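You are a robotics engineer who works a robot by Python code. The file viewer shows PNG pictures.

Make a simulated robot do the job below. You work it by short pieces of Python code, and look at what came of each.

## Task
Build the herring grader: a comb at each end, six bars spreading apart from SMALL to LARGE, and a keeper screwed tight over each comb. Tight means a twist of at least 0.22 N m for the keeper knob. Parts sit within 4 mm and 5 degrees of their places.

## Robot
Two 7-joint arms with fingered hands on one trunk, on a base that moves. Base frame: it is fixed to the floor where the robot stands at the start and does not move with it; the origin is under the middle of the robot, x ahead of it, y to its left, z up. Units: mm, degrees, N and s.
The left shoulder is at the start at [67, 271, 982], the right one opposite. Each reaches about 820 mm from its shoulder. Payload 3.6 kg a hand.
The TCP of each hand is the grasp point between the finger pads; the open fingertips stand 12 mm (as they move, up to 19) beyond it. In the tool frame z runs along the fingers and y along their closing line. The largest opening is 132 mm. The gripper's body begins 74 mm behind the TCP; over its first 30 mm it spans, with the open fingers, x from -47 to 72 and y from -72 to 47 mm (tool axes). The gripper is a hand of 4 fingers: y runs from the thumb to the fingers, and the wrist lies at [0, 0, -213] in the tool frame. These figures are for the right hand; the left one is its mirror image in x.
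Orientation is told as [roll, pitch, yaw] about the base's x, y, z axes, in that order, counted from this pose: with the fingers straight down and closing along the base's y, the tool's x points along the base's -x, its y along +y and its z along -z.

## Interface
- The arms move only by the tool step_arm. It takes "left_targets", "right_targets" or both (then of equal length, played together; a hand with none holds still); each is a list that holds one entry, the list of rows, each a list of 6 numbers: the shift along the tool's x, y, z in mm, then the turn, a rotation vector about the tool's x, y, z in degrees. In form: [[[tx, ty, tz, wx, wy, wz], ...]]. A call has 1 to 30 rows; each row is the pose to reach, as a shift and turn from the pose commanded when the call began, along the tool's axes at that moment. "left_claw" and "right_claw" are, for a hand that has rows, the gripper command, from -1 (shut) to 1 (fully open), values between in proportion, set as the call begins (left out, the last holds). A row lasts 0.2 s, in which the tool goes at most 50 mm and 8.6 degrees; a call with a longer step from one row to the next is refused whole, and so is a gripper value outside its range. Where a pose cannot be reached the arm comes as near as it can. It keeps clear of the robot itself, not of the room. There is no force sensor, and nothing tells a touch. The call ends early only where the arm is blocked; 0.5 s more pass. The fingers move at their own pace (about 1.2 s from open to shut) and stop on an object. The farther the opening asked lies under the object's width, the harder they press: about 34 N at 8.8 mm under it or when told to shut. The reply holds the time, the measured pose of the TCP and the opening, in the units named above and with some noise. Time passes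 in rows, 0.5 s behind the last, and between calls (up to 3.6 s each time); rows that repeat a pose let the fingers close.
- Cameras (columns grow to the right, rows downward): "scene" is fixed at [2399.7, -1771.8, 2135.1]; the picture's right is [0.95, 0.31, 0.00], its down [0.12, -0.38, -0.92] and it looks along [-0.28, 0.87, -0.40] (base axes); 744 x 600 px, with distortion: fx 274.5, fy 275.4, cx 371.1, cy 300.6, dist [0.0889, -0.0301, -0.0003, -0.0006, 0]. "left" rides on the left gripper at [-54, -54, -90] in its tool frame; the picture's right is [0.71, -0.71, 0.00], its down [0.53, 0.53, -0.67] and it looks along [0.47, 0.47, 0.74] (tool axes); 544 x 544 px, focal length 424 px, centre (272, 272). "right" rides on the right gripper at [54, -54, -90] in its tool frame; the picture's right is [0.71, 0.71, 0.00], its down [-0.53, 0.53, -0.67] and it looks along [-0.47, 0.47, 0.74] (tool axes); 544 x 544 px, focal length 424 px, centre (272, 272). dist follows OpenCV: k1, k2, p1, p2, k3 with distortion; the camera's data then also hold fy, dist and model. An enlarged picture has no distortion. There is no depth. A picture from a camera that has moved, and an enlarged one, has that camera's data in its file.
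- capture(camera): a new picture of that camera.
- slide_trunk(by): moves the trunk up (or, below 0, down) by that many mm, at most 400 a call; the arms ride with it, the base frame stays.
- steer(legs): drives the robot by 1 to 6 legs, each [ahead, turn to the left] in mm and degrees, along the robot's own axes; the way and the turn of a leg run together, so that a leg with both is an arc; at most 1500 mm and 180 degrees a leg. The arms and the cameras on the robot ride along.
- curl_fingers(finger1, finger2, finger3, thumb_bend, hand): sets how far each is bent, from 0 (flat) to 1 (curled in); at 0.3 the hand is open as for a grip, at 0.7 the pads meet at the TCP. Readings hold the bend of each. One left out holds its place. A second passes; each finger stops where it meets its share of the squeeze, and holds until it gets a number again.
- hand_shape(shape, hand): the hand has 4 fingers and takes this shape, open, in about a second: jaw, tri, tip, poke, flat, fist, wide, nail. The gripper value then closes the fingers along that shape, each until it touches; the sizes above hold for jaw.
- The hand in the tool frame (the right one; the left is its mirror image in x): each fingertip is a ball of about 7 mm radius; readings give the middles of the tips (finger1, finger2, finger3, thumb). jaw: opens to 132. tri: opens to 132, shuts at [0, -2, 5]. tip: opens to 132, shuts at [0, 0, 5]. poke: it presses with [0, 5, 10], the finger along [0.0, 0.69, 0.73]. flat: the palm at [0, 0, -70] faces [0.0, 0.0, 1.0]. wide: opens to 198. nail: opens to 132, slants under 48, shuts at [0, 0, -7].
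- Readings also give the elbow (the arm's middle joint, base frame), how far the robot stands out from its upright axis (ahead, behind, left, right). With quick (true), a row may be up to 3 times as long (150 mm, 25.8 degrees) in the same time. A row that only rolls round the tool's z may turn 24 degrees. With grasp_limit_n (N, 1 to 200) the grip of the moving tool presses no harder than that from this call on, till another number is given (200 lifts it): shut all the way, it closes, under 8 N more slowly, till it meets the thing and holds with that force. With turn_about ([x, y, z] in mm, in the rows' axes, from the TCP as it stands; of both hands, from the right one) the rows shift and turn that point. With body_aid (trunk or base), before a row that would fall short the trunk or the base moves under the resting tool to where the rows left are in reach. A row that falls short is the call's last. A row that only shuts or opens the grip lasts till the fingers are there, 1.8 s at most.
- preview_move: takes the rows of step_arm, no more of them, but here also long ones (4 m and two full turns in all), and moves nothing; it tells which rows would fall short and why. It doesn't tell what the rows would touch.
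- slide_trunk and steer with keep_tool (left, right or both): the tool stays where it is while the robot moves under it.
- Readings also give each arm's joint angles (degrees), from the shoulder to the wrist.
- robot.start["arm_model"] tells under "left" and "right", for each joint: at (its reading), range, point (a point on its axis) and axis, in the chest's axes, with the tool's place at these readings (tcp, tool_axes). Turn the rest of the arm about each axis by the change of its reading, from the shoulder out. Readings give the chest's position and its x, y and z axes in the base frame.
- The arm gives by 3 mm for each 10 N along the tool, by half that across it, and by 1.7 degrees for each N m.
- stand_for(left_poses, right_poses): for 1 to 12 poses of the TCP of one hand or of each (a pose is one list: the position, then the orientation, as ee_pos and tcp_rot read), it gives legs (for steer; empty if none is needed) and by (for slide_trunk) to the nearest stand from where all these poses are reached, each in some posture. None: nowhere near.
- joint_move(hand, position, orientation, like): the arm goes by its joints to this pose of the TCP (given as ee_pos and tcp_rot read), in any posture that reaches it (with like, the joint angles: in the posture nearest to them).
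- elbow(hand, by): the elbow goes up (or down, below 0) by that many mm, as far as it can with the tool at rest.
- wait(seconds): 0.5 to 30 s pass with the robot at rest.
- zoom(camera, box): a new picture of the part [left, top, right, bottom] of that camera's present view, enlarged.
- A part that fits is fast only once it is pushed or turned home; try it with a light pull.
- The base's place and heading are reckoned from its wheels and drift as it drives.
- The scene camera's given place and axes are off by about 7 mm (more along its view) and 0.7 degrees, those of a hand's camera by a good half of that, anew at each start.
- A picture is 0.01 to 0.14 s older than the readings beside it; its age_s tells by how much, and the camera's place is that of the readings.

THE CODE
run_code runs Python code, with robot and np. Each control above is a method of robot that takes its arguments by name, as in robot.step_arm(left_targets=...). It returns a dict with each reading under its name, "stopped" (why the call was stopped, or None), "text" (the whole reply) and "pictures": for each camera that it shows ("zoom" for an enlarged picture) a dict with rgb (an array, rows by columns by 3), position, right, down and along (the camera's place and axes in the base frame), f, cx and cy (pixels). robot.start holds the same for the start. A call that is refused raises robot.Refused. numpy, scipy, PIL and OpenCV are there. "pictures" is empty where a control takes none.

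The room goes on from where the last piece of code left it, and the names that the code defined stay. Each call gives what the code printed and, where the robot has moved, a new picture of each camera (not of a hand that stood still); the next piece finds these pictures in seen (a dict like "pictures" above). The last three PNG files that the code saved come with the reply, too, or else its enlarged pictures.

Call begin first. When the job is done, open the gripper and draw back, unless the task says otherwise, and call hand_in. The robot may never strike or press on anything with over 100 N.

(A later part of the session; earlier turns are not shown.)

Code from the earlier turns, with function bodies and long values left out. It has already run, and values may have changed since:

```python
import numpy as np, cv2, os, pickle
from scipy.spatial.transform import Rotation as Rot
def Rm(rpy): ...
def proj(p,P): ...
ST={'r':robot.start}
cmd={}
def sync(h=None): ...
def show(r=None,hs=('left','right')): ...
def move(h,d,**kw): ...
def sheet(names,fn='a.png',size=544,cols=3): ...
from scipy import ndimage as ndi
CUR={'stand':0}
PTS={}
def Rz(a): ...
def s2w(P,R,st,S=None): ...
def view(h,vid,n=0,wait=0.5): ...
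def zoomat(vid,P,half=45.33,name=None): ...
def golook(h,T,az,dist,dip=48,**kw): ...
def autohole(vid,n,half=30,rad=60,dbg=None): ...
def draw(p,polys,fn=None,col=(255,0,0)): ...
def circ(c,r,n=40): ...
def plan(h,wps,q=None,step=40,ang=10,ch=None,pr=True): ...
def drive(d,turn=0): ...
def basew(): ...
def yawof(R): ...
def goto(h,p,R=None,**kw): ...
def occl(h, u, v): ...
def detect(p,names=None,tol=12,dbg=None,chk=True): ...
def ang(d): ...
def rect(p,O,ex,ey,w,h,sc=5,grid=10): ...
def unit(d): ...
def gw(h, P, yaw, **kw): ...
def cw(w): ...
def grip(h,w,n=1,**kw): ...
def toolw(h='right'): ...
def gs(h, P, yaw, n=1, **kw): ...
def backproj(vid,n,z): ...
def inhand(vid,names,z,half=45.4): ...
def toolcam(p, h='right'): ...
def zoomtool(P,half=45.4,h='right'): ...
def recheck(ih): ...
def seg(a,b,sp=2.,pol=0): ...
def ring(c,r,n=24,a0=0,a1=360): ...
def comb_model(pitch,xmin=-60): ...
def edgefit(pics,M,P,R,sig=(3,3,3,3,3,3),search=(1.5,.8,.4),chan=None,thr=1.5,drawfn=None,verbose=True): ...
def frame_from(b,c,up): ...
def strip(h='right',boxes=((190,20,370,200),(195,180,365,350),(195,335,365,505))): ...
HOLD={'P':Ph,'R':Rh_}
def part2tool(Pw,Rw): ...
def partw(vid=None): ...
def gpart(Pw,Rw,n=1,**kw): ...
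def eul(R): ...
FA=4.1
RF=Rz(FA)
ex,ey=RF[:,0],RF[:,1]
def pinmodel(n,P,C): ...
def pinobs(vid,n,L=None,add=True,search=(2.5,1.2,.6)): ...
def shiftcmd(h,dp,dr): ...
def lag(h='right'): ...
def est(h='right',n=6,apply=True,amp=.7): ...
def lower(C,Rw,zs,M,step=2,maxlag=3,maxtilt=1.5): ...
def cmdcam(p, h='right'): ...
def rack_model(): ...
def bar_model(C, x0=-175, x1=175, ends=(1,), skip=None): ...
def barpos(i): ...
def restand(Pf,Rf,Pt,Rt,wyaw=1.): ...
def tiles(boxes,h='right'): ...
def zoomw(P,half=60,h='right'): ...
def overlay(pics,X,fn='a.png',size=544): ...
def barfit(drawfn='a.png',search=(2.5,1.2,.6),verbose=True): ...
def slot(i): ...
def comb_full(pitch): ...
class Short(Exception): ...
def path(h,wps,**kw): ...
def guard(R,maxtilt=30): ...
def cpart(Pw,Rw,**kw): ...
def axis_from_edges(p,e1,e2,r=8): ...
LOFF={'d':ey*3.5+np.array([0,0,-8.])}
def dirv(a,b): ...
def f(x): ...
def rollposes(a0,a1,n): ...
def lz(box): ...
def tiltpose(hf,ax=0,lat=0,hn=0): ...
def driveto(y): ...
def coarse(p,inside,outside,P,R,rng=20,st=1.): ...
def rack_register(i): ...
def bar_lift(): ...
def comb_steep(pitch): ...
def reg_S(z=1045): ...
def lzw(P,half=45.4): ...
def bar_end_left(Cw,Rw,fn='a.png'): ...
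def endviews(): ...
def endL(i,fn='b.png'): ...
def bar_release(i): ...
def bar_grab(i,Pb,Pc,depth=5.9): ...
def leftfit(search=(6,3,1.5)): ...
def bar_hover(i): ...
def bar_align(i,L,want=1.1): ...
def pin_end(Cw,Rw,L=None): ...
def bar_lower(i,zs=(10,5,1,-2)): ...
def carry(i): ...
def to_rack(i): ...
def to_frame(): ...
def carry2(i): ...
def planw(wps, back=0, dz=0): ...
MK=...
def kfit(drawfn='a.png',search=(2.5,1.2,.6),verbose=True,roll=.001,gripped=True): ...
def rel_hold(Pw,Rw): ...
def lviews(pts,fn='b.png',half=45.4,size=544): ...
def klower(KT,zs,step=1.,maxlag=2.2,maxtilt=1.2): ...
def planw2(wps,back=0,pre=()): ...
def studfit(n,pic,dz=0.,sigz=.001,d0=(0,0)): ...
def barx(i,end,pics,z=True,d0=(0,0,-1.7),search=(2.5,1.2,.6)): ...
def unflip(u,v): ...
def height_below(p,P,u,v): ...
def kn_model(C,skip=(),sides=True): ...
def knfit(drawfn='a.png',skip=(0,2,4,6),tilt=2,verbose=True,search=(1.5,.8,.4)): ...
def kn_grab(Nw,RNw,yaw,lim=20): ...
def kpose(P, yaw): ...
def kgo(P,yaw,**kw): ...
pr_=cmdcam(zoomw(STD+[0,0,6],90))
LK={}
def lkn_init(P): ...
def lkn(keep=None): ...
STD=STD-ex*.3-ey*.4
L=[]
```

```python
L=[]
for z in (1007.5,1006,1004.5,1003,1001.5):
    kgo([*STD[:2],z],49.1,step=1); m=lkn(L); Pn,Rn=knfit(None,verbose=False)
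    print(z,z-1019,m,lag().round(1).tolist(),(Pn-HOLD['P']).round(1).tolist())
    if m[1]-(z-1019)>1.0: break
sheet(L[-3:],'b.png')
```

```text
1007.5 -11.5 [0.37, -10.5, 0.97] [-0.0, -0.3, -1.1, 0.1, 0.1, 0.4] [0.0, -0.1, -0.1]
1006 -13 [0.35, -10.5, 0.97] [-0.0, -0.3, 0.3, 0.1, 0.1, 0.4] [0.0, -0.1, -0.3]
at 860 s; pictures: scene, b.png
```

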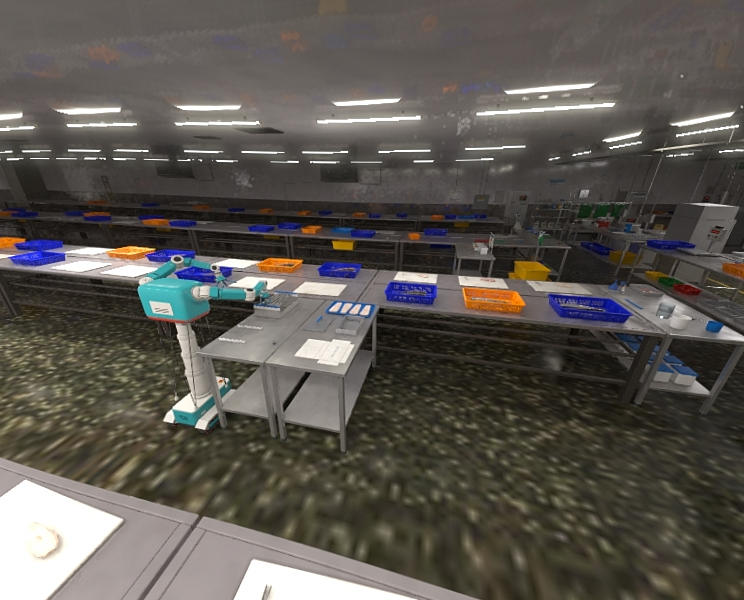

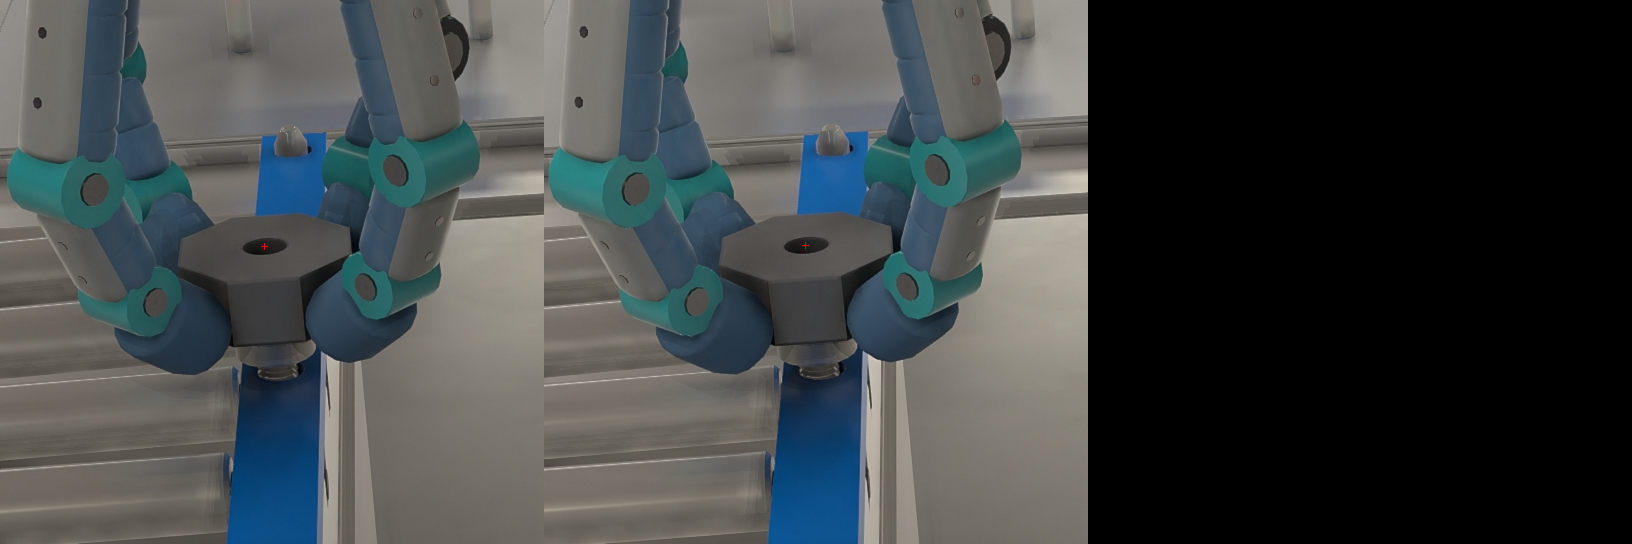

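```python
L=[]; zc=1007.0; YW=49.1
kgo([*STD[:2],zc],YW,step=1)
for k in range(4):
    YW-=45; zc-=.16; kgo([*STD[:2],zc],YW,ang=7.6); m=lkn(L); Pn,Rn=knfit(None,verbose=False)
    da=Rot.from_matrix(HOLD['R'].T@Rn).as_rotvec(degrees=True)
    print(round(YW),m,lag().round(2).tolist(),(Pn-HOLD['P']).round(1).tolist(),da.round(1).tolist(),np.round(ST['r']['right_joint angles']).tolist())
    if abs(da[2])>3: break
sheet(L[-3:],'b.png')
```

```text
4 [-2.06, -7.76, 0.63] [0.04, -0.39, -0.7, 0.11, -0.09, 0.55] [0.0, -0.1, -0.4] [0.3, -0.8, 0.2] [50.0, 59.0, -40.0, 72.0, 72.0, -93.0, 16.0]
-41 [0.33, -10.76, 0.97] [0.3, 0.07, -0.24, 0.01, -0.14, 0.15] [-0.0, -0.1, -0.2] [1.3, -1.3, 0.3] [49.0, 58.0, -38.0, 72.0, 71.0, -95.0, 61.0]
-86 [0.95, -7.89, 0.62] [0.33, -0.19, -0.08, 0.02, -0.3, 0.35] [0.1, -0.1, -0.2] [0.5, -0.7, 0.1] [48.0, 56.0, -34.0, 72.0, 68.0, -97.0, 105.0]
-131 [0.38, -11.05, 0.96] [0.08, -0.24, -0.22, -0.0, -0.0, -0.05] [0.2, -0.0, -0.3] [0.5, -0.4, 0.2] [46.0, 54.0, -29.0, 72.0, 64.0, -100.0, 149.0]
at 868 s; pictures: scene, right, b.png
```

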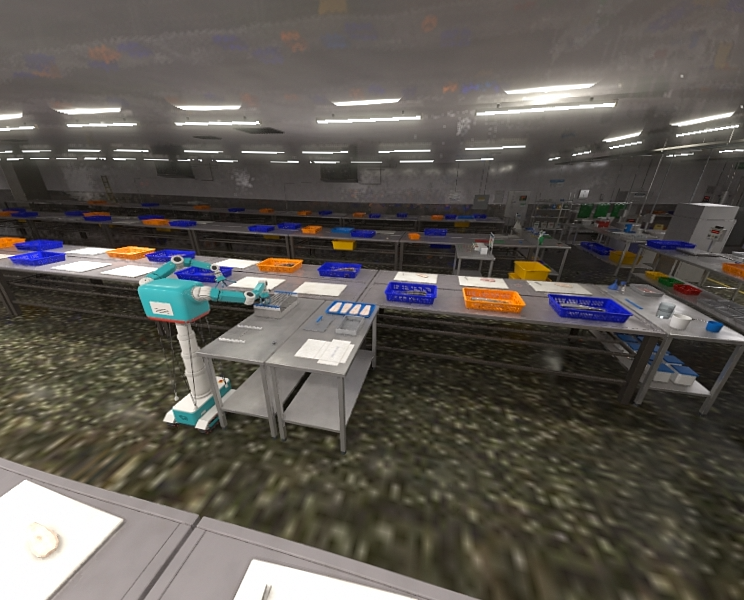

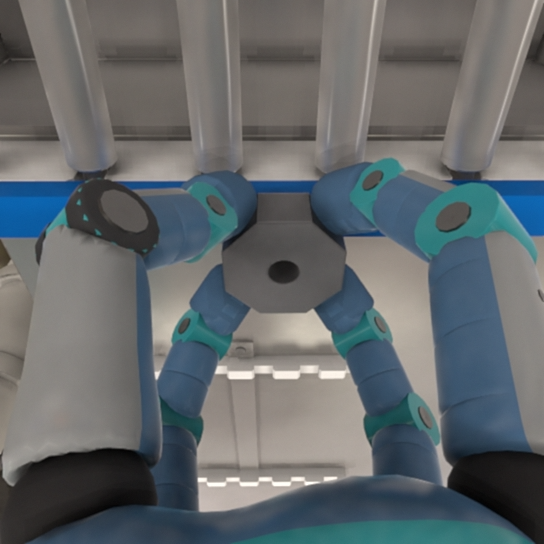

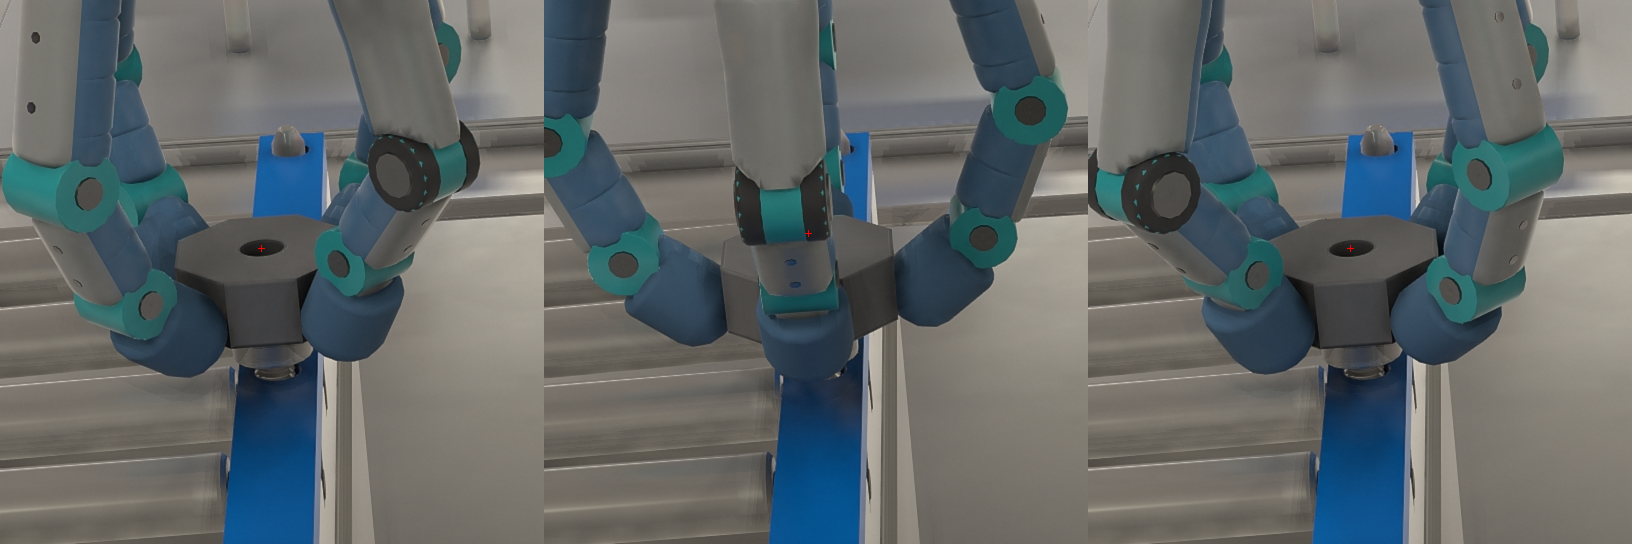

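```python
SC=dict(yaw=YW,turned=180.)
def roll(da,dz=0.,ang=7.6):
    # turn about the vertical through the TCP by da (positive = anticlockwise from above)
    n=int(np.ceil(abs(da)/135-1e-9))
    for i in range(n):
        p_,R_=cmd['right']; path('right',[(p_+[0,0,dz/n],Rz(da/n)@R_)],ang=ang)
    SC['yaw']+=da
def knob_rel(verbose=False):
    Pn,Rn=knfit('a.png',skip=(),tilt=.001,search=(2.5,1.2,.5),verbose=verbose); return Pn,Rn
RK0=Rm([0,0,0]).T@Rz(0)
def regrip(back,lim=20,depth=2.3,rise=0):
    grip('right',36,1); grip('right',54,1)
    if rise: move('right',[0,0,rise],step=2)
    roll(back,ang=22.6)
    HOLD['P'],HOLD['R']=np.array([0,0,-depth]),RK0.copy()
    for it in range(3):
        Pn,Rn=knob_rel(); Rq=cmd['right'][1]; off=Rq@Pn; a=eul(RK0.T@Rn)[2]
        print('  knob from TCP',off.round(1).tolist(),'angle',round(a,1)); assert np.linalg.norm(off)<8
        HOLD['P'],HOLD['R']=Pn,Rn
        if np.linalg.norm(off[:2])<.9 and abs(off[2]-depth)<1 and abs(a)<1.5: break
        p_,R_=cmd['right']; path('right',[(p_+(off-[0,0,depth])*.8,Rz(a)@R_)],step=2); SC['yaw']+=a
        HOLD['P'],HOLD['R']=np.array([0,0,-depth]),RK0.copy()
    grip('right',40,1); grip('right',0,2,grasp_limit_n=lim)
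    HOLD['P'],HOLD['R']=knfit(None,verbose=False)
def turn(da,L=None,ang=7.6):
    roll(-da,-1.25*da/360,ang=ang); SC['turned']+=da; m=lkn(L); Pn,Rn=knfit('a.png',verbose=False)
    a=eul(RK0.T@Rn)[2]
    print(round(SC['yaw']),'total',SC['turned'],'left',m,'lag',lag().round(2).tolist(),'knob',Pn.round(1).tolist(),'slip',round(a,2),'w',ST['r']['right_gripper_width'],np.round(ST['r']['right_joint angles']).astype(int).tolist())
    return a
print(eul(RK0.T@HOLD['R']))
regrip(270,rise=3); L=[]
for k in range(3):
    if abs(turn(90,L))>3: break
sheet(L[-3:],'b.png')
```

```text
[-0.62, 0.75, 0.23]
w 34.6 tips [[22.7, 0.4, 4.6], [-0.1, 23.1, 5.3], [-22.4, 0.0, 5.0], [0.0, -22.5, 4.8]] bend [0.6, 0.6, 0.61, 0.6]
w 54.9 tips [[34.5, 0.0, 5.8], [-0.2, 34.3, 5.2], [-32.8, -0.2, 4.7], [0.0, -32.7, 4.4]] bend [0.54, 0.53, 0.54, 0.54]
  knob from TCP [0.6, -0.1, 2.9] angle 0.1
w 39.8 tips [[26.0, -0.1, 4.9], [-0.2, 26.6, 4.9], [-26.5, 0.4, 4.7], [-0.3, -27.3, 4.9]] bend [0.58, 0.58, 0.58, 0.57]
w 29.1 tips [[21.8, 0.2, 5.9], [-0.8, 21.0, 5.5], [-19.9, 0.4, 4.3], [-0.2, -19.5, 5.5]] bend [0.61, 0.62, 0.62, 0.61]
49 total 270.0 left [0.38, -11.33, 0.97] lag [-0.02, 0.56, -2.4, -0.06, -0.22, 0.15] knob [0.4, -0.0, -3.4] slip 0.67 w 29.1 [52, 60, -45, 72, 76, -91, -28]
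-41 total 360.0 left [0.38, -11.59, 0.97] lag [0.28, -0.64, -2.99, -0.27, -0.16, 0.05] knob [0.4, 0.0, -3.6] slip 0.63 w 29.5 [50, 58, -39, 72, 71, -95, 61]
-131 total 450.0 left [0.37, -11.88, 0.96] lag [-0.52, -0.04, -1.78, -0.12, -0.29, 0.15] knob [0.5, 0.1, -3.5] slip 0.64 w 29.6 [46, 54, -30, 72, 64, -99, 149]
at 885 s; pictures: scene, a.png, b.png
```

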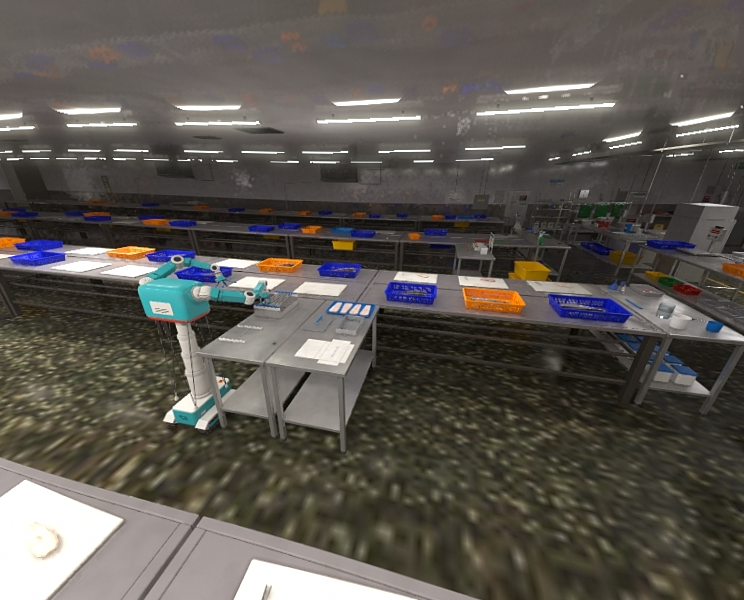

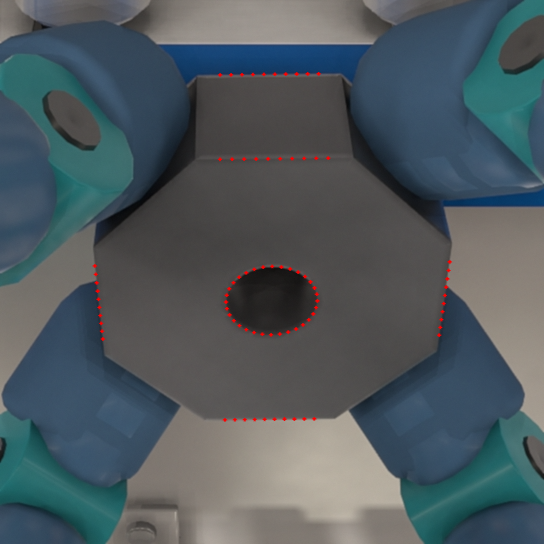

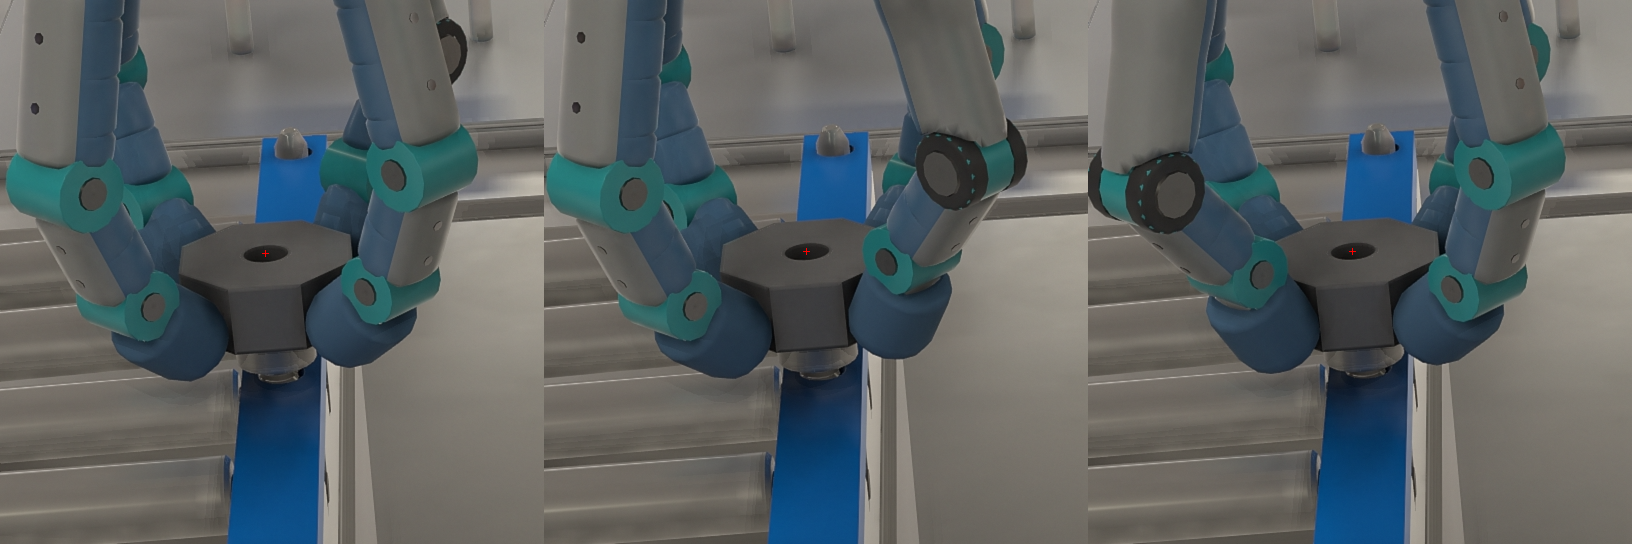

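```python
stop=False
for s_ in range(2):
    regrip(270,rise=0); L=[]
    for k in range(3):
        if abs(turn(90,L))>2.2: stop=True; break
    if stop: break
sheet(L[-3:],'b.png')
```

```text
w 37.2 tips [[23.7, 0.4, 4.6], [-0.3, 23.3, 5.2], [-23.4, -0.3, 5.6], [-0.2, -22.4, 4.5]] bend [0.6, 0.6, 0.6, 0.59]
w 53.0 tips [[33.3, 0.0, 4.8], [-0.3, 33.0, 5.0], [-33.4, 0.5, 4.9], [0.3, -32.8, 5.1]] bend [0.54, 0.54, 0.54, 0.54]
  knob from TCP [-0.3, -0.3, 2.4] angle 0.6
w 39.4 tips [[25.2, -0.3, 4.9], [-0.3, 26.6, 4.6], [-26.4, -0.6, 5.3], [0.0, -26.5, 4.7]] bend [0.58, 0.59, 0.59, 0.58]
w 28.9 tips [[20.1, 0.1, 3.6], [0.0, 20.4, 5.1], [-19.8, -0.6, 4.3], [0.0, -20.5, 4.9]] bend [0.62, 0.62, 0.62, 0.62]
49 total 540.0 left [0.34, -12.18, 0.97] lag [-0.72, -0.04, -1.47, -0.34, -0.23, 0.25] knob [-0.0, 0.5, -3.3] slip 0.79 w 28.8 [52, 60, -44, 72, 75, -92, -29]
-41 total 630.0 left [0.38, -12.47, 0.97] lag [0.08, -1.44, -1.45, -0.23, 0.2, 0.25] knob [0.0, 0.5, -3.4] slip 0.72 w 28.8 [50, 58, -39, 72, 72, -94, 61]
-131 total 720.0 left [0.37, -12.75, 0.96] lag [-0.72, -0.24, -2.24, -0.27, -0.16, 0.25] knob [-0.1, 0.6, -3.4] slip 0.83 w 28.8 [47, 54, -30, 72, 65, -99, 149]
w 33.4 tips [[23.2, -0.2, 5.4], [0.4, 23.4, 5.3], [-23.5, 0.2, 4.8], [0.0, -23.4, 4.7]] bend [0.6, 0.6, 0.6, 0.61]
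w 55.2 tips [[33.0, 0.3, 4.6], [0.0, 33.1, 4.7], [-33.2, 0.2, 4.6], [-0.3, -33.7, 4.8]] bend [0.54, 0.54, 0.54, 0.53]
  knob from TCP [-0.1, -0.4, 3.5] angle 0.6
  knob from TCP [0.7, -0.2, 2.4] angle 0.1
w 38.7 tips [[23.7, -0.3, 4.3], [0.1, 22.5, 4.3], [-22.7, 0.4, 3.9], [-0.9, -24.8, 5.5]] bend [0.6, 0.6, 0.61, 0.59]
w 28.5 tips [[21.7, -0.9, 4.5], [0.2, 19.8, 5.1], [-20.0, 0.7, 5.7], [0.1, -19.5, 4.8]] bend [0.62, 0.62, 0.62, 0.61]
50 total 810.0 left [0.42, -13.04, 0.97] lag [0.46, 0.49, -3.47, 0.02, -0.28, 0.26] knob [0.2, -0.0, -3.1] slip 0.38 w 28.8 [52, 60, -44, 72, 75, -92, -29]
-40 total 900.0 left [0.4, -13.33, 0.97] lag [0.56, -0.01, -3.06, -0.13, -0.15, 0.06] knob [0.2, -0.0, -2.7] slip 0.49 w 28.5 [50, 58, -39, 72, 72, -94, 60]
-130 total 990.0 left [0.37, -13.61, 0.96] lag [-1.04, -0.91, -1.75, -0.35, -0.1, 0.56] knob [0.2, -0.0, -2.7] slip 0.34 w 28.5 [47, 54, -30, 72, 65, -99, 148]
at 918 s; pictures: scene, a.png, b.png
```

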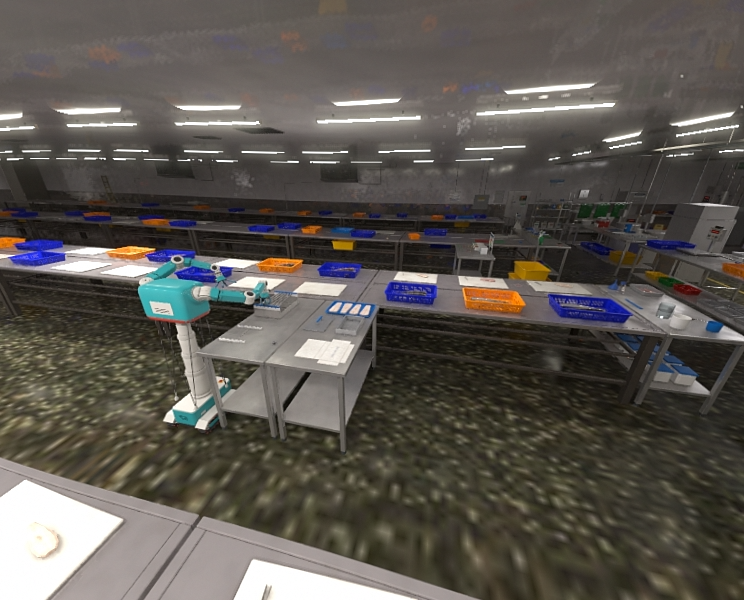

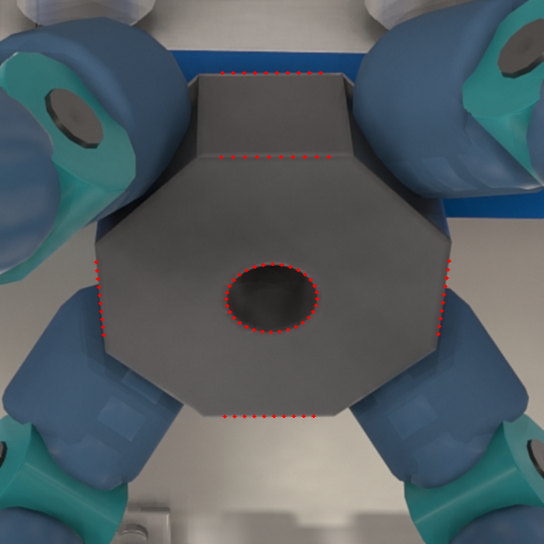

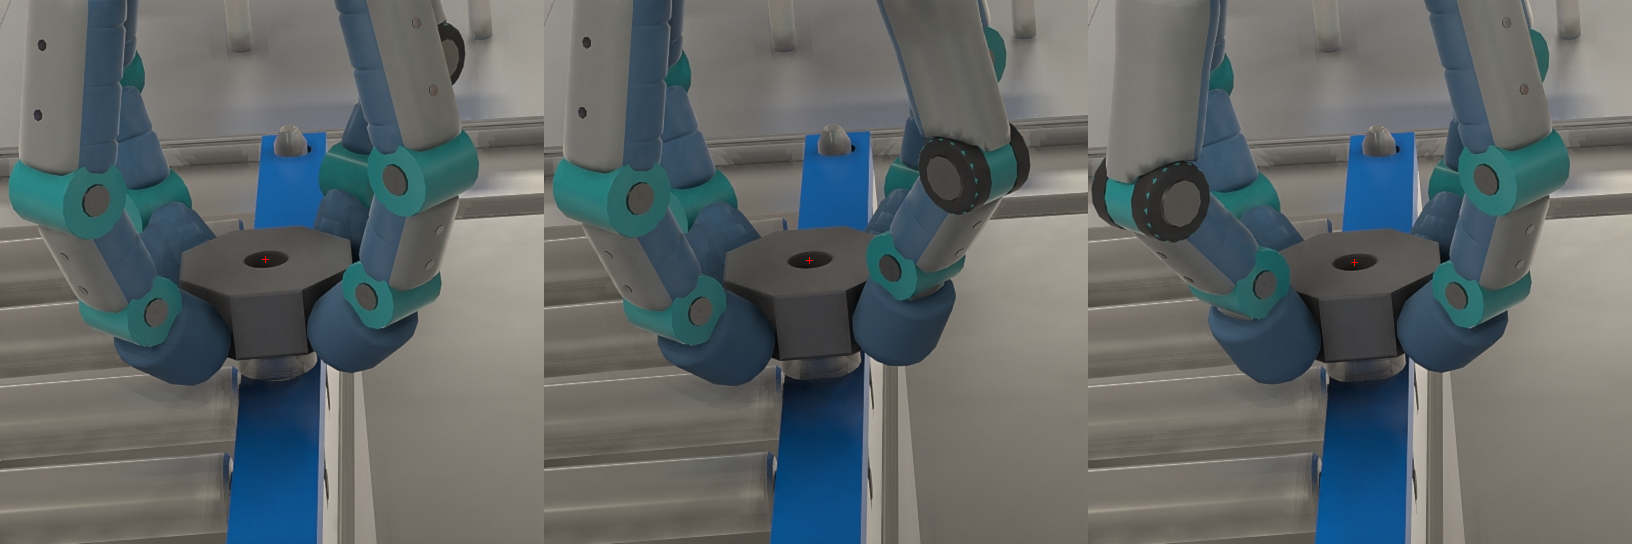

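```python
def yawlag(): return round(lag()[5],2),ST['r']['right_joint angles'][6]
print(ST['r']['text'][:1200])
print('held',yawlag()); grip('right',0,1); print('held again',yawlag()); grip('right',38,1); print('open',yawlag()); grip('right',42,1); print('open',yawlag())
regrip(270); L=[]
for k in range(9):
    if abs(turn(30,L))>1.8: break
sheet(L[-3:],'b.png')
```

```text
time: 917.8
left_ee_pos: [267.5, 258.4, 1151.7]
left_tcp_rot: [16.6, 15.8, -139.4]
left_gripper_width: 195.3
left_shape: wide
left_bend: [0.0, 0.0, 0.0, 0.02]
left_fingertips: [[-104.0, 0.2, -18.3], [1.0, 104.5, -17.7], [103.6, 0.1, -18.0], [-0.1, -105.0, -18.3]]
left_joint angles: [114.3, 23.6, -104.3, 73.1, -38.4, 54.6, 88.7]
left_elbow: [-42.1, 99.9, 1424.5]
right_ee_pos: [641.2, 331.0, 1001.7]
right_tcp_rot: [0.3, -0.2, -130.3]
right_gripper_width: 28.5
right_shape: jaw
right_bend: [0.62, 0.62, 0.62, 0.61]
right_fingertips: [[21.7, -0.9, 4.5], [0.2, 19.8, 5.1], [-20.0, 0.7, 5.7], [0.1, -19.5, 4.8]]
right_joint angles: [46.6, 54.3, -30.5, 71.7, 65.0, -98.9, 148.0]
right_elbow: [702.3, 49.1, 1184.2]
right joints allow a turn about the tool's z of: [30.0, -320.0]
trunk travel left (down, up): [-556.0, 120.0]
robot x, y, heading: [216.9, -213.5, 93.0]
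stands out: [631.0, 250.0, 340.0, 571.0]
chest position: [220.1, -212.3, 1278.4]
chest axes: [[-0.0505, 0.9987, -0.005], [-0.9987, -0.0505, 0.0004], [0.0001, 0.005, 1.0]]
held (np.float64(0.56), 148.0)
w 28.5 tips [[21.7, -0.9, 4.5], [0.2, 19.8, 5.1], [-20.0, 0.7, 5.7], [0.1, -19.5, 4.8]] bend [0.62, 0.62, 0.62, 0.61]
held again (np.float64(0.56), 148.0)
w 38.9 tips [[25.2, 0.0, 4.6], [0.3, 25.3, 5.2], [-24.7, -0.4, 4.9], [-0.4, -24.9, 5.0]] bend [0.59, 0.59, 0.59, 0.58]
open (np.float64(0.56), 147.8)
w 42.4 tips [[27.2, -0.7, 5.5], [0.1, 28.2, 4.9], [-27.6, 0.3, 4.2], [0.5, -27.7, 4.6]] bend [0.58, 0.57, 0.57, 0.57]
open (np.float64(0.56), 147.8)
w 36.4 tips [[23.3, -0.1, 4.8], [-0.1, 22.2, 5.3], [-23.3, 0.7, 5.1], [0.1, -23.8, 4.7]] bend [0.6, 0.6, 0.6, 0.59]
w 52.2 tips [[34.5, 0.0, 5.6], [0.0, 32.5, 5.1], [-34.4, -0.6, 5.3], [-0.1, -33.4, 6.6]] bend [0.53, 0.54, 0.54, 0.54]
  knob from TCP [0.1, 0.7, 2.6] angle 0.6
w 40.4 tips [[26.2, 0.3, 5.0], [0.3, 25.6, 5.1], [-24.8, 0.3, 4.7], [-0.6, -26.0, 5.4]] bend [0.59, 0.59, 0.59, 0.58]
w 30.6 tips [[19.6, -0.3, 4.4], [0.0, 20.0, 4.6], [-19.9, 0.2, 4.0], [-0.1, -21.3, 4.2]] bend [0.62, 0.62, 0.62, 0.61]
110 total 1020.0 left [-0.43, -13.79, 0.78] lag [-0.94, 0.49, -1.75, -0.38, -0.13, 0.26] knob [-0.1, -0.5, -3.1] slip 1.02 w 30.6 [54, 62, -50, 72, 79, -89, -88]
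80 total 1050.0 left [0.6, -13.74, 0.94] lag [-0.94, 0.59, -1.64, -0.33, -0.14, 0.56] knob [-0.2, -0.5, -2.9] slip 0.49 w 30.6 [54, 61, -48, 72, 78, -90, -59]
50 total 1080.0 left [0.45, -13.87, 0.98] lag [-0.94, 0.69, -1.44, -0.07, -0.08, 0.06] knob [-0.3, -0.3, -2.8] slip 1.02 w 30.6 [52, 61, -45, 73, 76, -91, -29]
20 total 1110.0 left [-0.45, -14.03, 0.78] lag [-0.84, 0.79, -1.43, -0.03, 0.09, 0.36] knob [-0.2, -0.3, -2.9] slip 0.9 w 30.6 [51, 60, -44, 72, 75, -91, 1]
-10 total 1140.0 left [0.56, -14.04, 0.96] lag [-1.44, -1.01, -3.13, 0.02, 0.1, 0.16] knob [-0.2, -0.4, -3.0] slip 0.87 w 30.6 [50, 59, -41, 72, 73, -93, 30]
-40 total 1170.0 left [0.44, -14.12, 0.98] lag [-1.34, -1.11, -3.02, -0.27, -0.16, 0.16] knob [-0.2, -0.3, -2.8] slip 0.81 w 30.6 [49, 58, -38, 72, 71, -95, 60]
-70 total 1200.0 left [-5.29, 5.02, 0.63] lag [-1.14, -1.11, -3.02, -0.22, 0.03, 0.06] knob [-0.2, -0.4, -2.7] slip 0.89 w 30.6 [49, 57, -37, 72, 70, -95, 90]
-100 total 1230.0 left [1.98, -14.13, 0.71] lag [-1.24, -1.31, -3.12, -0.37, -0.34, -0.04] knob [-0.2, -0.2, -2.9] slip 0.69 w 30.6 [48, 56, -34, 72, 67, -97, 119]
-130 total 1260.0 left [0.43, -14.42, 0.96] lag [-1.24, -1.51, -3.11, -0.22, 0.06, -0.14] knob [-0.2, -0.2, -2.9] slip 0.94 w 30.6 [46, 55, -31, 72, 66, -98, 149]
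at 940 s; pictures: scene, a.png, b.png
```

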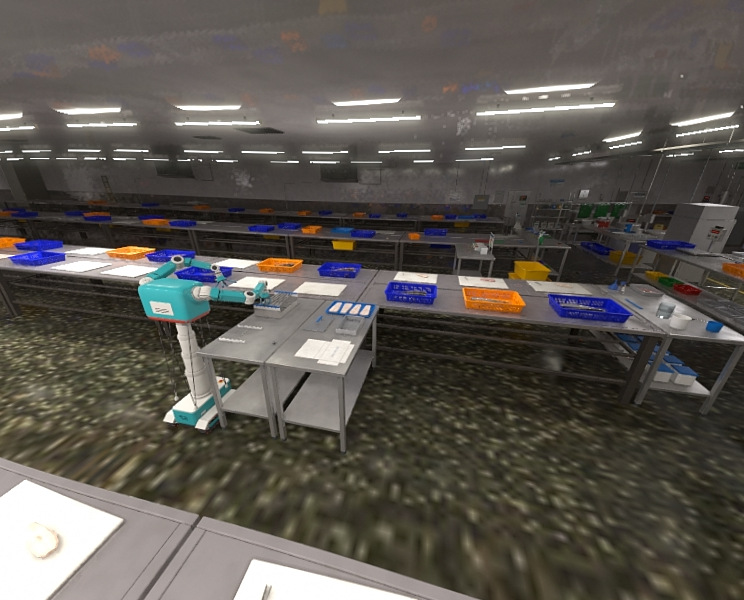

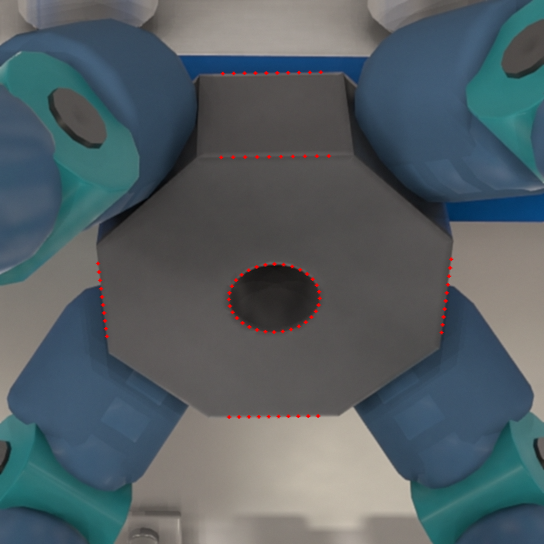

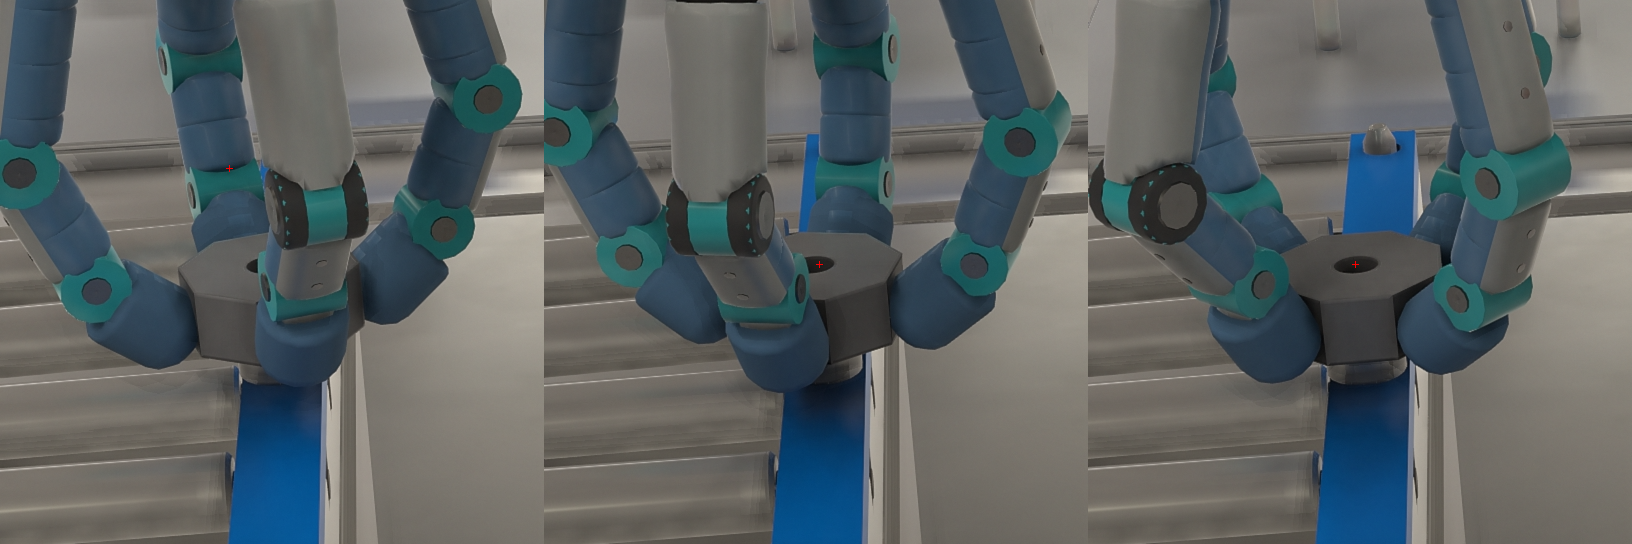

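```python
regrip(225); L=[]; a0=eul(RK0.T@HOLD['R'])[2]; print('a0',a0)
for k in range(18):
    a=turn(12,L,ang=6); 
    if a-a0>1.3 or lag()[5]>.85: break
sheet(L[-3:],'b.png')
```

```text
w 34.2 tips [[22.8, -0.2, 5.5], [0.3, 22.4, 4.5], [-23.5, 0.7, 4.9], [-0.1, -23.6, 5.0]] bend [0.6, 0.61, 0.6, 0.6]
w 54.9 tips [[33.8, 0.1, 4.6], [0.4, 34.0, 4.6], [-33.4, -0.4, 5.5], [0.3, -32.5, 5.0]] bend [0.53, 0.54, 0.54, 0.53]
  knob from TCP [0.3, 0.4, 2.3] angle 0.5
w 41.1 tips [[27.2, -0.4, 4.9], [-0.2, 27.8, 4.5], [-27.1, 0.3, 5.1], [-0.1, -26.1, 4.7]] bend [0.58, 0.58, 0.58, 0.57]
w 29.5 tips [[20.2, 0.2, 5.8], [0.0, 20.1, 4.6], [-20.8, 0.0, 5.3], [0.2, -20.4, 5.0]] bend [0.62, 0.62, 0.62, 0.61]
a0 0.63
83 total 1272.0 left [0.57, -14.45, 0.88] lag [0.86, 0.39, -3.27, -0.28, 0.14, 0.56] knob [-0.2, -0.1, -2.9] slip 1.05 w 29.4 [53, 61, -48, 72, 78, -90, -62]
71 total 1284.0 left [0.52, -14.5, 0.98] lag [0.66, 0.29, -3.13, -0.07, -0.19, 0.36] knob [-0.4, -0.1, -2.8] slip 0.94 w 29.4 [53, 61, -47, 72, 77, -90, -50]
59 total 1296.0 left [0.44, -14.57, 0.98] lag [0.56, 0.39, -3.19, -0.28, -0.07, 0.56] knob [-0.3, -0.2, -2.8] slip 0.87 w 29.1 [52, 61, -46, 72, 76, -90, -38]
47 total 1308.0 left [0.45, -14.59, 0.97] lag [0.56, 0.49, -3.15, -0.21, -0.08, 0.26] knob [-0.3, -0.2, -2.8] slip 1.18 w 29.1 [52, 60, -45, 72, 76, -91, -26]
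35 total 1320.0 left [0.54, -14.63, 0.97] lag [0.56, 0.59, -2.9, -0.19, -0.25, -0.04] knob [-0.3, -0.2, -2.6] slip 1.09 w 28.8 [52, 60, -44, 72, 75, -92, -14]
23 total 1332.0 left [0.18, -14.73, 0.9] lag [0.46, 0.59, -2.96, -0.32, -0.02, 0.26] knob [-0.3, -0.3, -2.6] slip 1.15 w 28.7 [51, 60, -43, 72, 75, -92, -2]
11 total 1344.0 left [-0.31, -10.48, 0.62] lag [0.46, 0.69, -2.82, -0.26, -0.25, 0.56] knob [-0.4, -0.3, -2.5] slip 1.16 w 28.7 [52, 60, -44, 72, 75, -92, 10]
-1 total 1356.0 left [6.12, 5.77, 0.62] lag [0.56, 0.69, -2.88, -0.3, 0.11, 0.56] knob [-0.3, -0.2, -2.6] slip 1.22 w 28.5 [51, 60, -43, 72, 75, -92, 22]
-13 total 1368.0 left [0.54, -14.78, 0.98] lag [0.56, 0.69, -2.84, -0.14, -0.17, 0.26] knob [-0.3, -0.2, -2.5] slip 1.03 w 28.5 [51, 59, -42, 72, 74, -93, 34]
-25 total 1380.0 left [0.49, -14.82, 0.98] lag [0.56, 0.79, -2.8, -0.35, -0.27, 0.26] knob [-0.4, -0.1, -2.5] slip 0.94 w 28.5 [51, 59, -41, 72, 73, -93, 46]
-37 total 1392.0 left [0.45, -14.83, 0.98] lag [0.66, 0.79, -2.85, -0.36, 0.03, 0.36] knob [-0.4, -0.2, -2.5] slip 1.14 w 28.5 [50, 58, -40, 72, 72, -94, 57]
-49 total 1404.0 left [0.47, -14.89, 0.98] lag [0.66, 0.69, -2.81, 0.08, 0.06, 0.46] knob [-0.3, -0.1, -2.3] slip 1.1 w 28.4 [49, 58, -39, 72, 71, -94, 69]
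-61 total 1416.0 left [-0.58, -14.95, 0.76] lag [0.76, 0.79, -2.77, -0.45, -0.01, 0.26] knob [-0.4, -0.1, -2.4] slip 1.01 w 28.4 [49, 57, -38, 72, 70, -95, 81]
-73 total 1428.0 left [3.97, -10.41, 0.59] lag [0.76, 0.79, -2.83, 0.03, -0.1, 0.36] knob [-0.3, -0.0, -2.3] slip 1.0 w 28.4 [48, 57, -36, 72, 69, -96, 93]
-85 total 1440.0 left [1.63, -10.19, 0.61] lag [0.76, 0.79, -2.79, -0.4, -0.03, 0.36] knob [-0.3, -0.1, -2.3] slip 0.86 w 28.4 [49, 57, -36, 72, 70, -96, 104]
-97 total 1452.0 left [7.44, 5.54, 0.61] lag [0.86, 0.69, -2.75, -0.21, -0.07, 0.06] knob [-0.3, -0.0, -2.4] slip 1.0 w 28.4 [48, 56, -35, 72, 68, -96, 116]
-109 total 1464.0 left [0.62, -15.0, 0.97] lag [0.86, 0.69, -2.7, -0.35, -0.09, 0.26] knob [-0.3, -0.0, -2.4] slip 1.11 w 28.4 [48, 56, -34, 72, 68, -97, 128]
-121 total 1476.0 left [0.45, -15.05, 0.98] lag [0.86, 0.59, -2.76, -0.14, -0.03, 0.36] knob [-0.2, -0.1, -2.4] slip 1.38 w 28.4 [47, 55, -32, 72, 66, -98, 140]
at 964 s; pictures: scene, right, a.png, b.png
```

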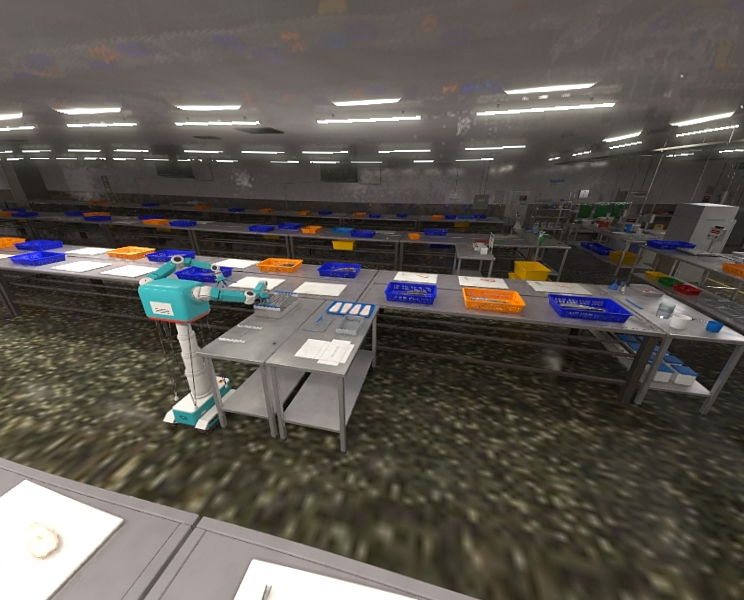

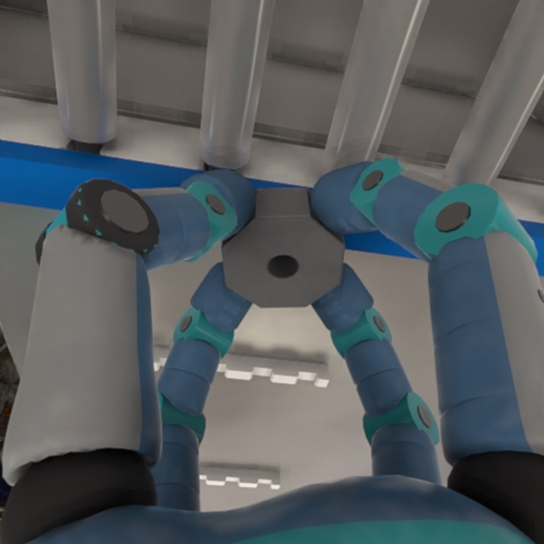

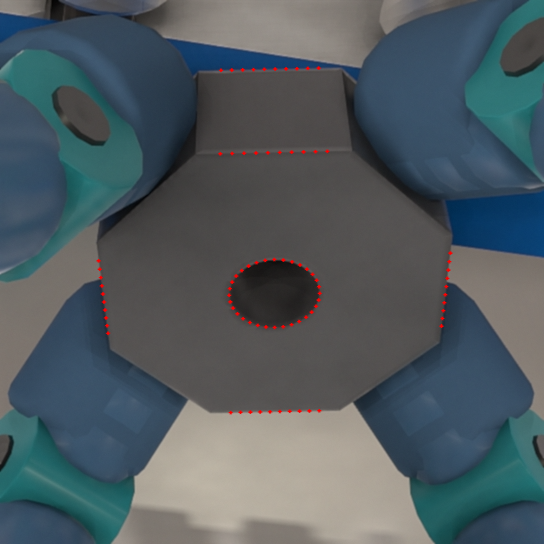

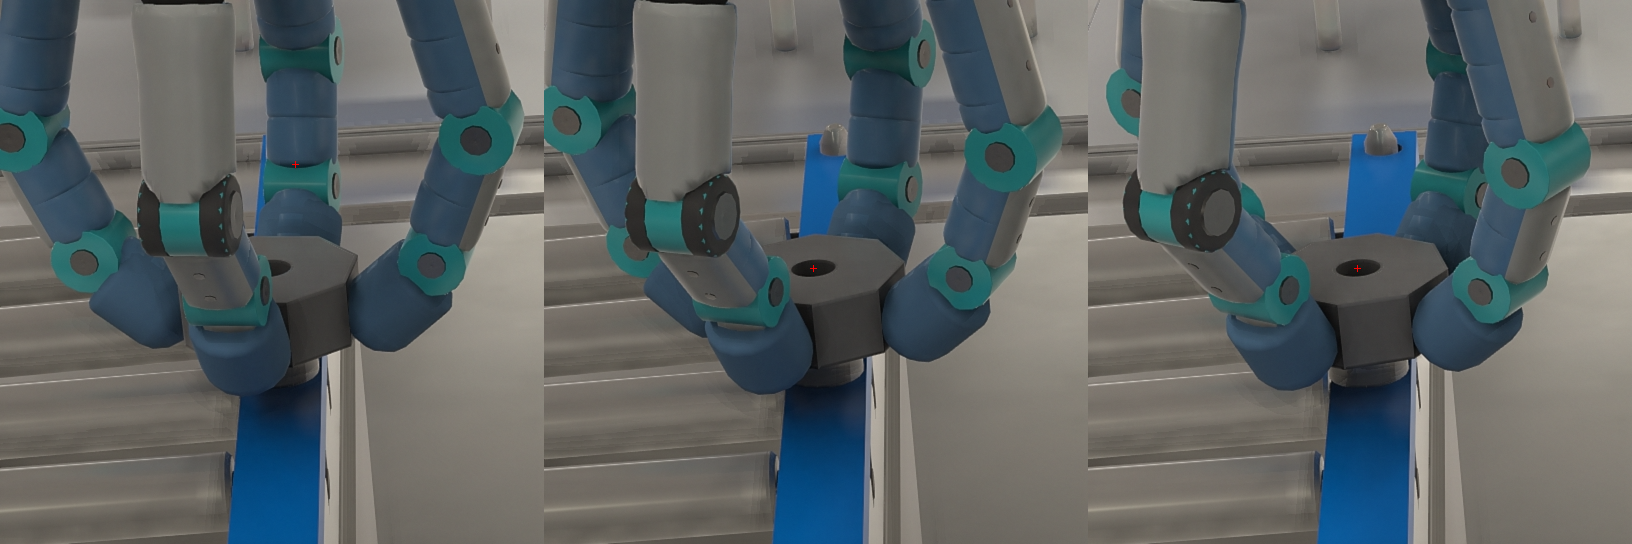

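```python
def isblue(im,uv):
    u=np.clip(uv.astype(int),0,im.shape[0]-1); c=im[u[:,1],u[:,0]].astype(float); return (c[:,2]>70)&(c[:,0]<.3*c[:,2])
def isgrey(im,uv):
    u=np.clip(uv.astype(int),0,im.shape[0]-1); c=im[u[:,1],u[:,0]].astype(float); return (c[:,2]-c[:,0]<12)&(np.abs(c[:,1]-c[:,0])<14)
KG={}
def keeper_yaw(K,drawfn=None,verbose=False):
    # yaw of the hand beyond its command, from the keeper's long edges (positive = hand lags anticlockwise)
    Pq,Rq=s2w(*cmd['right'],CUR['stand']); look=Rq@[-1,1,0]; sg=np.sign(look@ex)
    pics=[cmdcam(zoomw(K+ex*sg*x,hf)) for x,hf in ((-42,85),(62,60),(115,60))]
    C=RF.T@(pics[0]['position']-K); M=[]
    for y in (-8,8):
        z=-10 if C[1]*np.sign(y)>8 else 0
        for m in seg([-136,y,z],[136,y,z],1.5):
            if abs(m[0])<22: continue
            for p in pics:
                a=proj(p,np.array([K+RF@[m[0],y*.65,0],K+RF@(m[:3]+[0,np.sign(y)*2.8,0])]))
                if (a>5).all() and (a<539).all():
                    if isblue(p['rgb'],a[:1])[0] and isgrey(p['rgb'],a[1:])[0]: M.append(m)
                    break
    M=np.array(M); Pf,Rf=edgefit(pics,M,K,RF,sig=(.001,3,3,.3,.5,2),search=(2,1,.5),thr=5,drawfn=drawfn,verbose=verbose)
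    return round(FA-eul(Rf)[2],3),len(M),int((M[:,0]*sg>0).sum())
KL=np.r_[PTS['L1'][:2],978.6]-ey*.5
regrip(90); print(SC['yaw'],keeper_yaw(KL,'b.png',True))
for k in range(4):
    a=turn(5,ang=5); print('   keeper yaw',keeper_yaw(KL,'b.png'))
    if a>2.2: break
```

```text
w 36.3 tips [[24.0, -0.3, 5.3], [0.6, 24.0, 5.3], [-23.8, 0.4, 5.0], [-0.1, -24.2, 4.5]] bend [0.6, 0.6, 0.6, 0.59]
w 55.7 tips [[32.3, 0.2, 5.7], [-0.1, 33.6, 4.6], [-32.9, -0.2, 4.7], [0.1, -33.5, 4.3]] bend [0.54, 0.54, 0.54, 0.53]
  knob from TCP [0.1, -0.3, 1.0] angle 0.8
  knob from TCP [1.1, -0.1, 2.5] angle 0.3
  knob from TCP [0.0, -0.2, 2.5] angle 0.2
w 39.3 tips [[26.6, 0.7, 6.2], [0.0, 27.2, 5.9], [-26.6, -0.5, 5.8], [0.1, -25.4, 4.8]] bend [0.57, 0.57, 0.58, 0.58]
w 27.9 tips [[20.0, 0.0, 4.7], [0.2, 20.8, 5.2], [-20.3, 0.1, 4.8], [-0.3, -20.2, 4.5]] bend [0.62, 0.62, 0.62, 0.61]
edges 163 inl 151 med 0.17 dx [-0.0, -0.54, 2.05, -0.01, -0.29, -0.16] sd [0.0, 0.08, 0.3, 0.3, 0.15, 0.03]
-30.200000000000003 (0.16, 132, 83)
-35 total 1481.0 left [0.47, -15.08, 0.98] lag [-0.78, 0.16, -1.48, -0.39, -0.21, 0.75] knob [0.1, -0.1, -3.0] slip 1.08 w 27.7 [50, 58, -40, 72, 72, -94, 55]
   keeper yaw (0.15, 156, 108)
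-40 total 1486.0 left [0.48, -15.09, 0.97] lag [-0.78, 0.16, -1.46, -0.21, -0.09, 0.45] knob [0.1, -0.1, -3.0] slip 1.06 w 27.9 [49, 58, -39, 72, 71, -94, 60]
   keeper yaw (0.6, 167, 118)
-45 total 1491.0 left [0.48, -15.07, 0.98] lag [-0.78, 0.26, -1.44, -0.21, -0.07, 0.35] knob [0.1, -0.2, -2.8] slip 1.21 w 27.9 [49, 58, -38, 72, 71, -94, 65]
   keeper yaw (0.51, 162, 113)
-50 total 1496.0 left [0.54, -15.07, 0.98] lag [-0.88, 0.26, -1.53, -0.28, 0.03, 0.55] knob [0.1, -0.2, -2.9] slip 1.31 w 27.9 [50, 58, -40, 72, 72, -94, 70]
   keeper yaw (0.45, 148, 101)
at 975 s; pictures: scene, right, a.png, b.png
```

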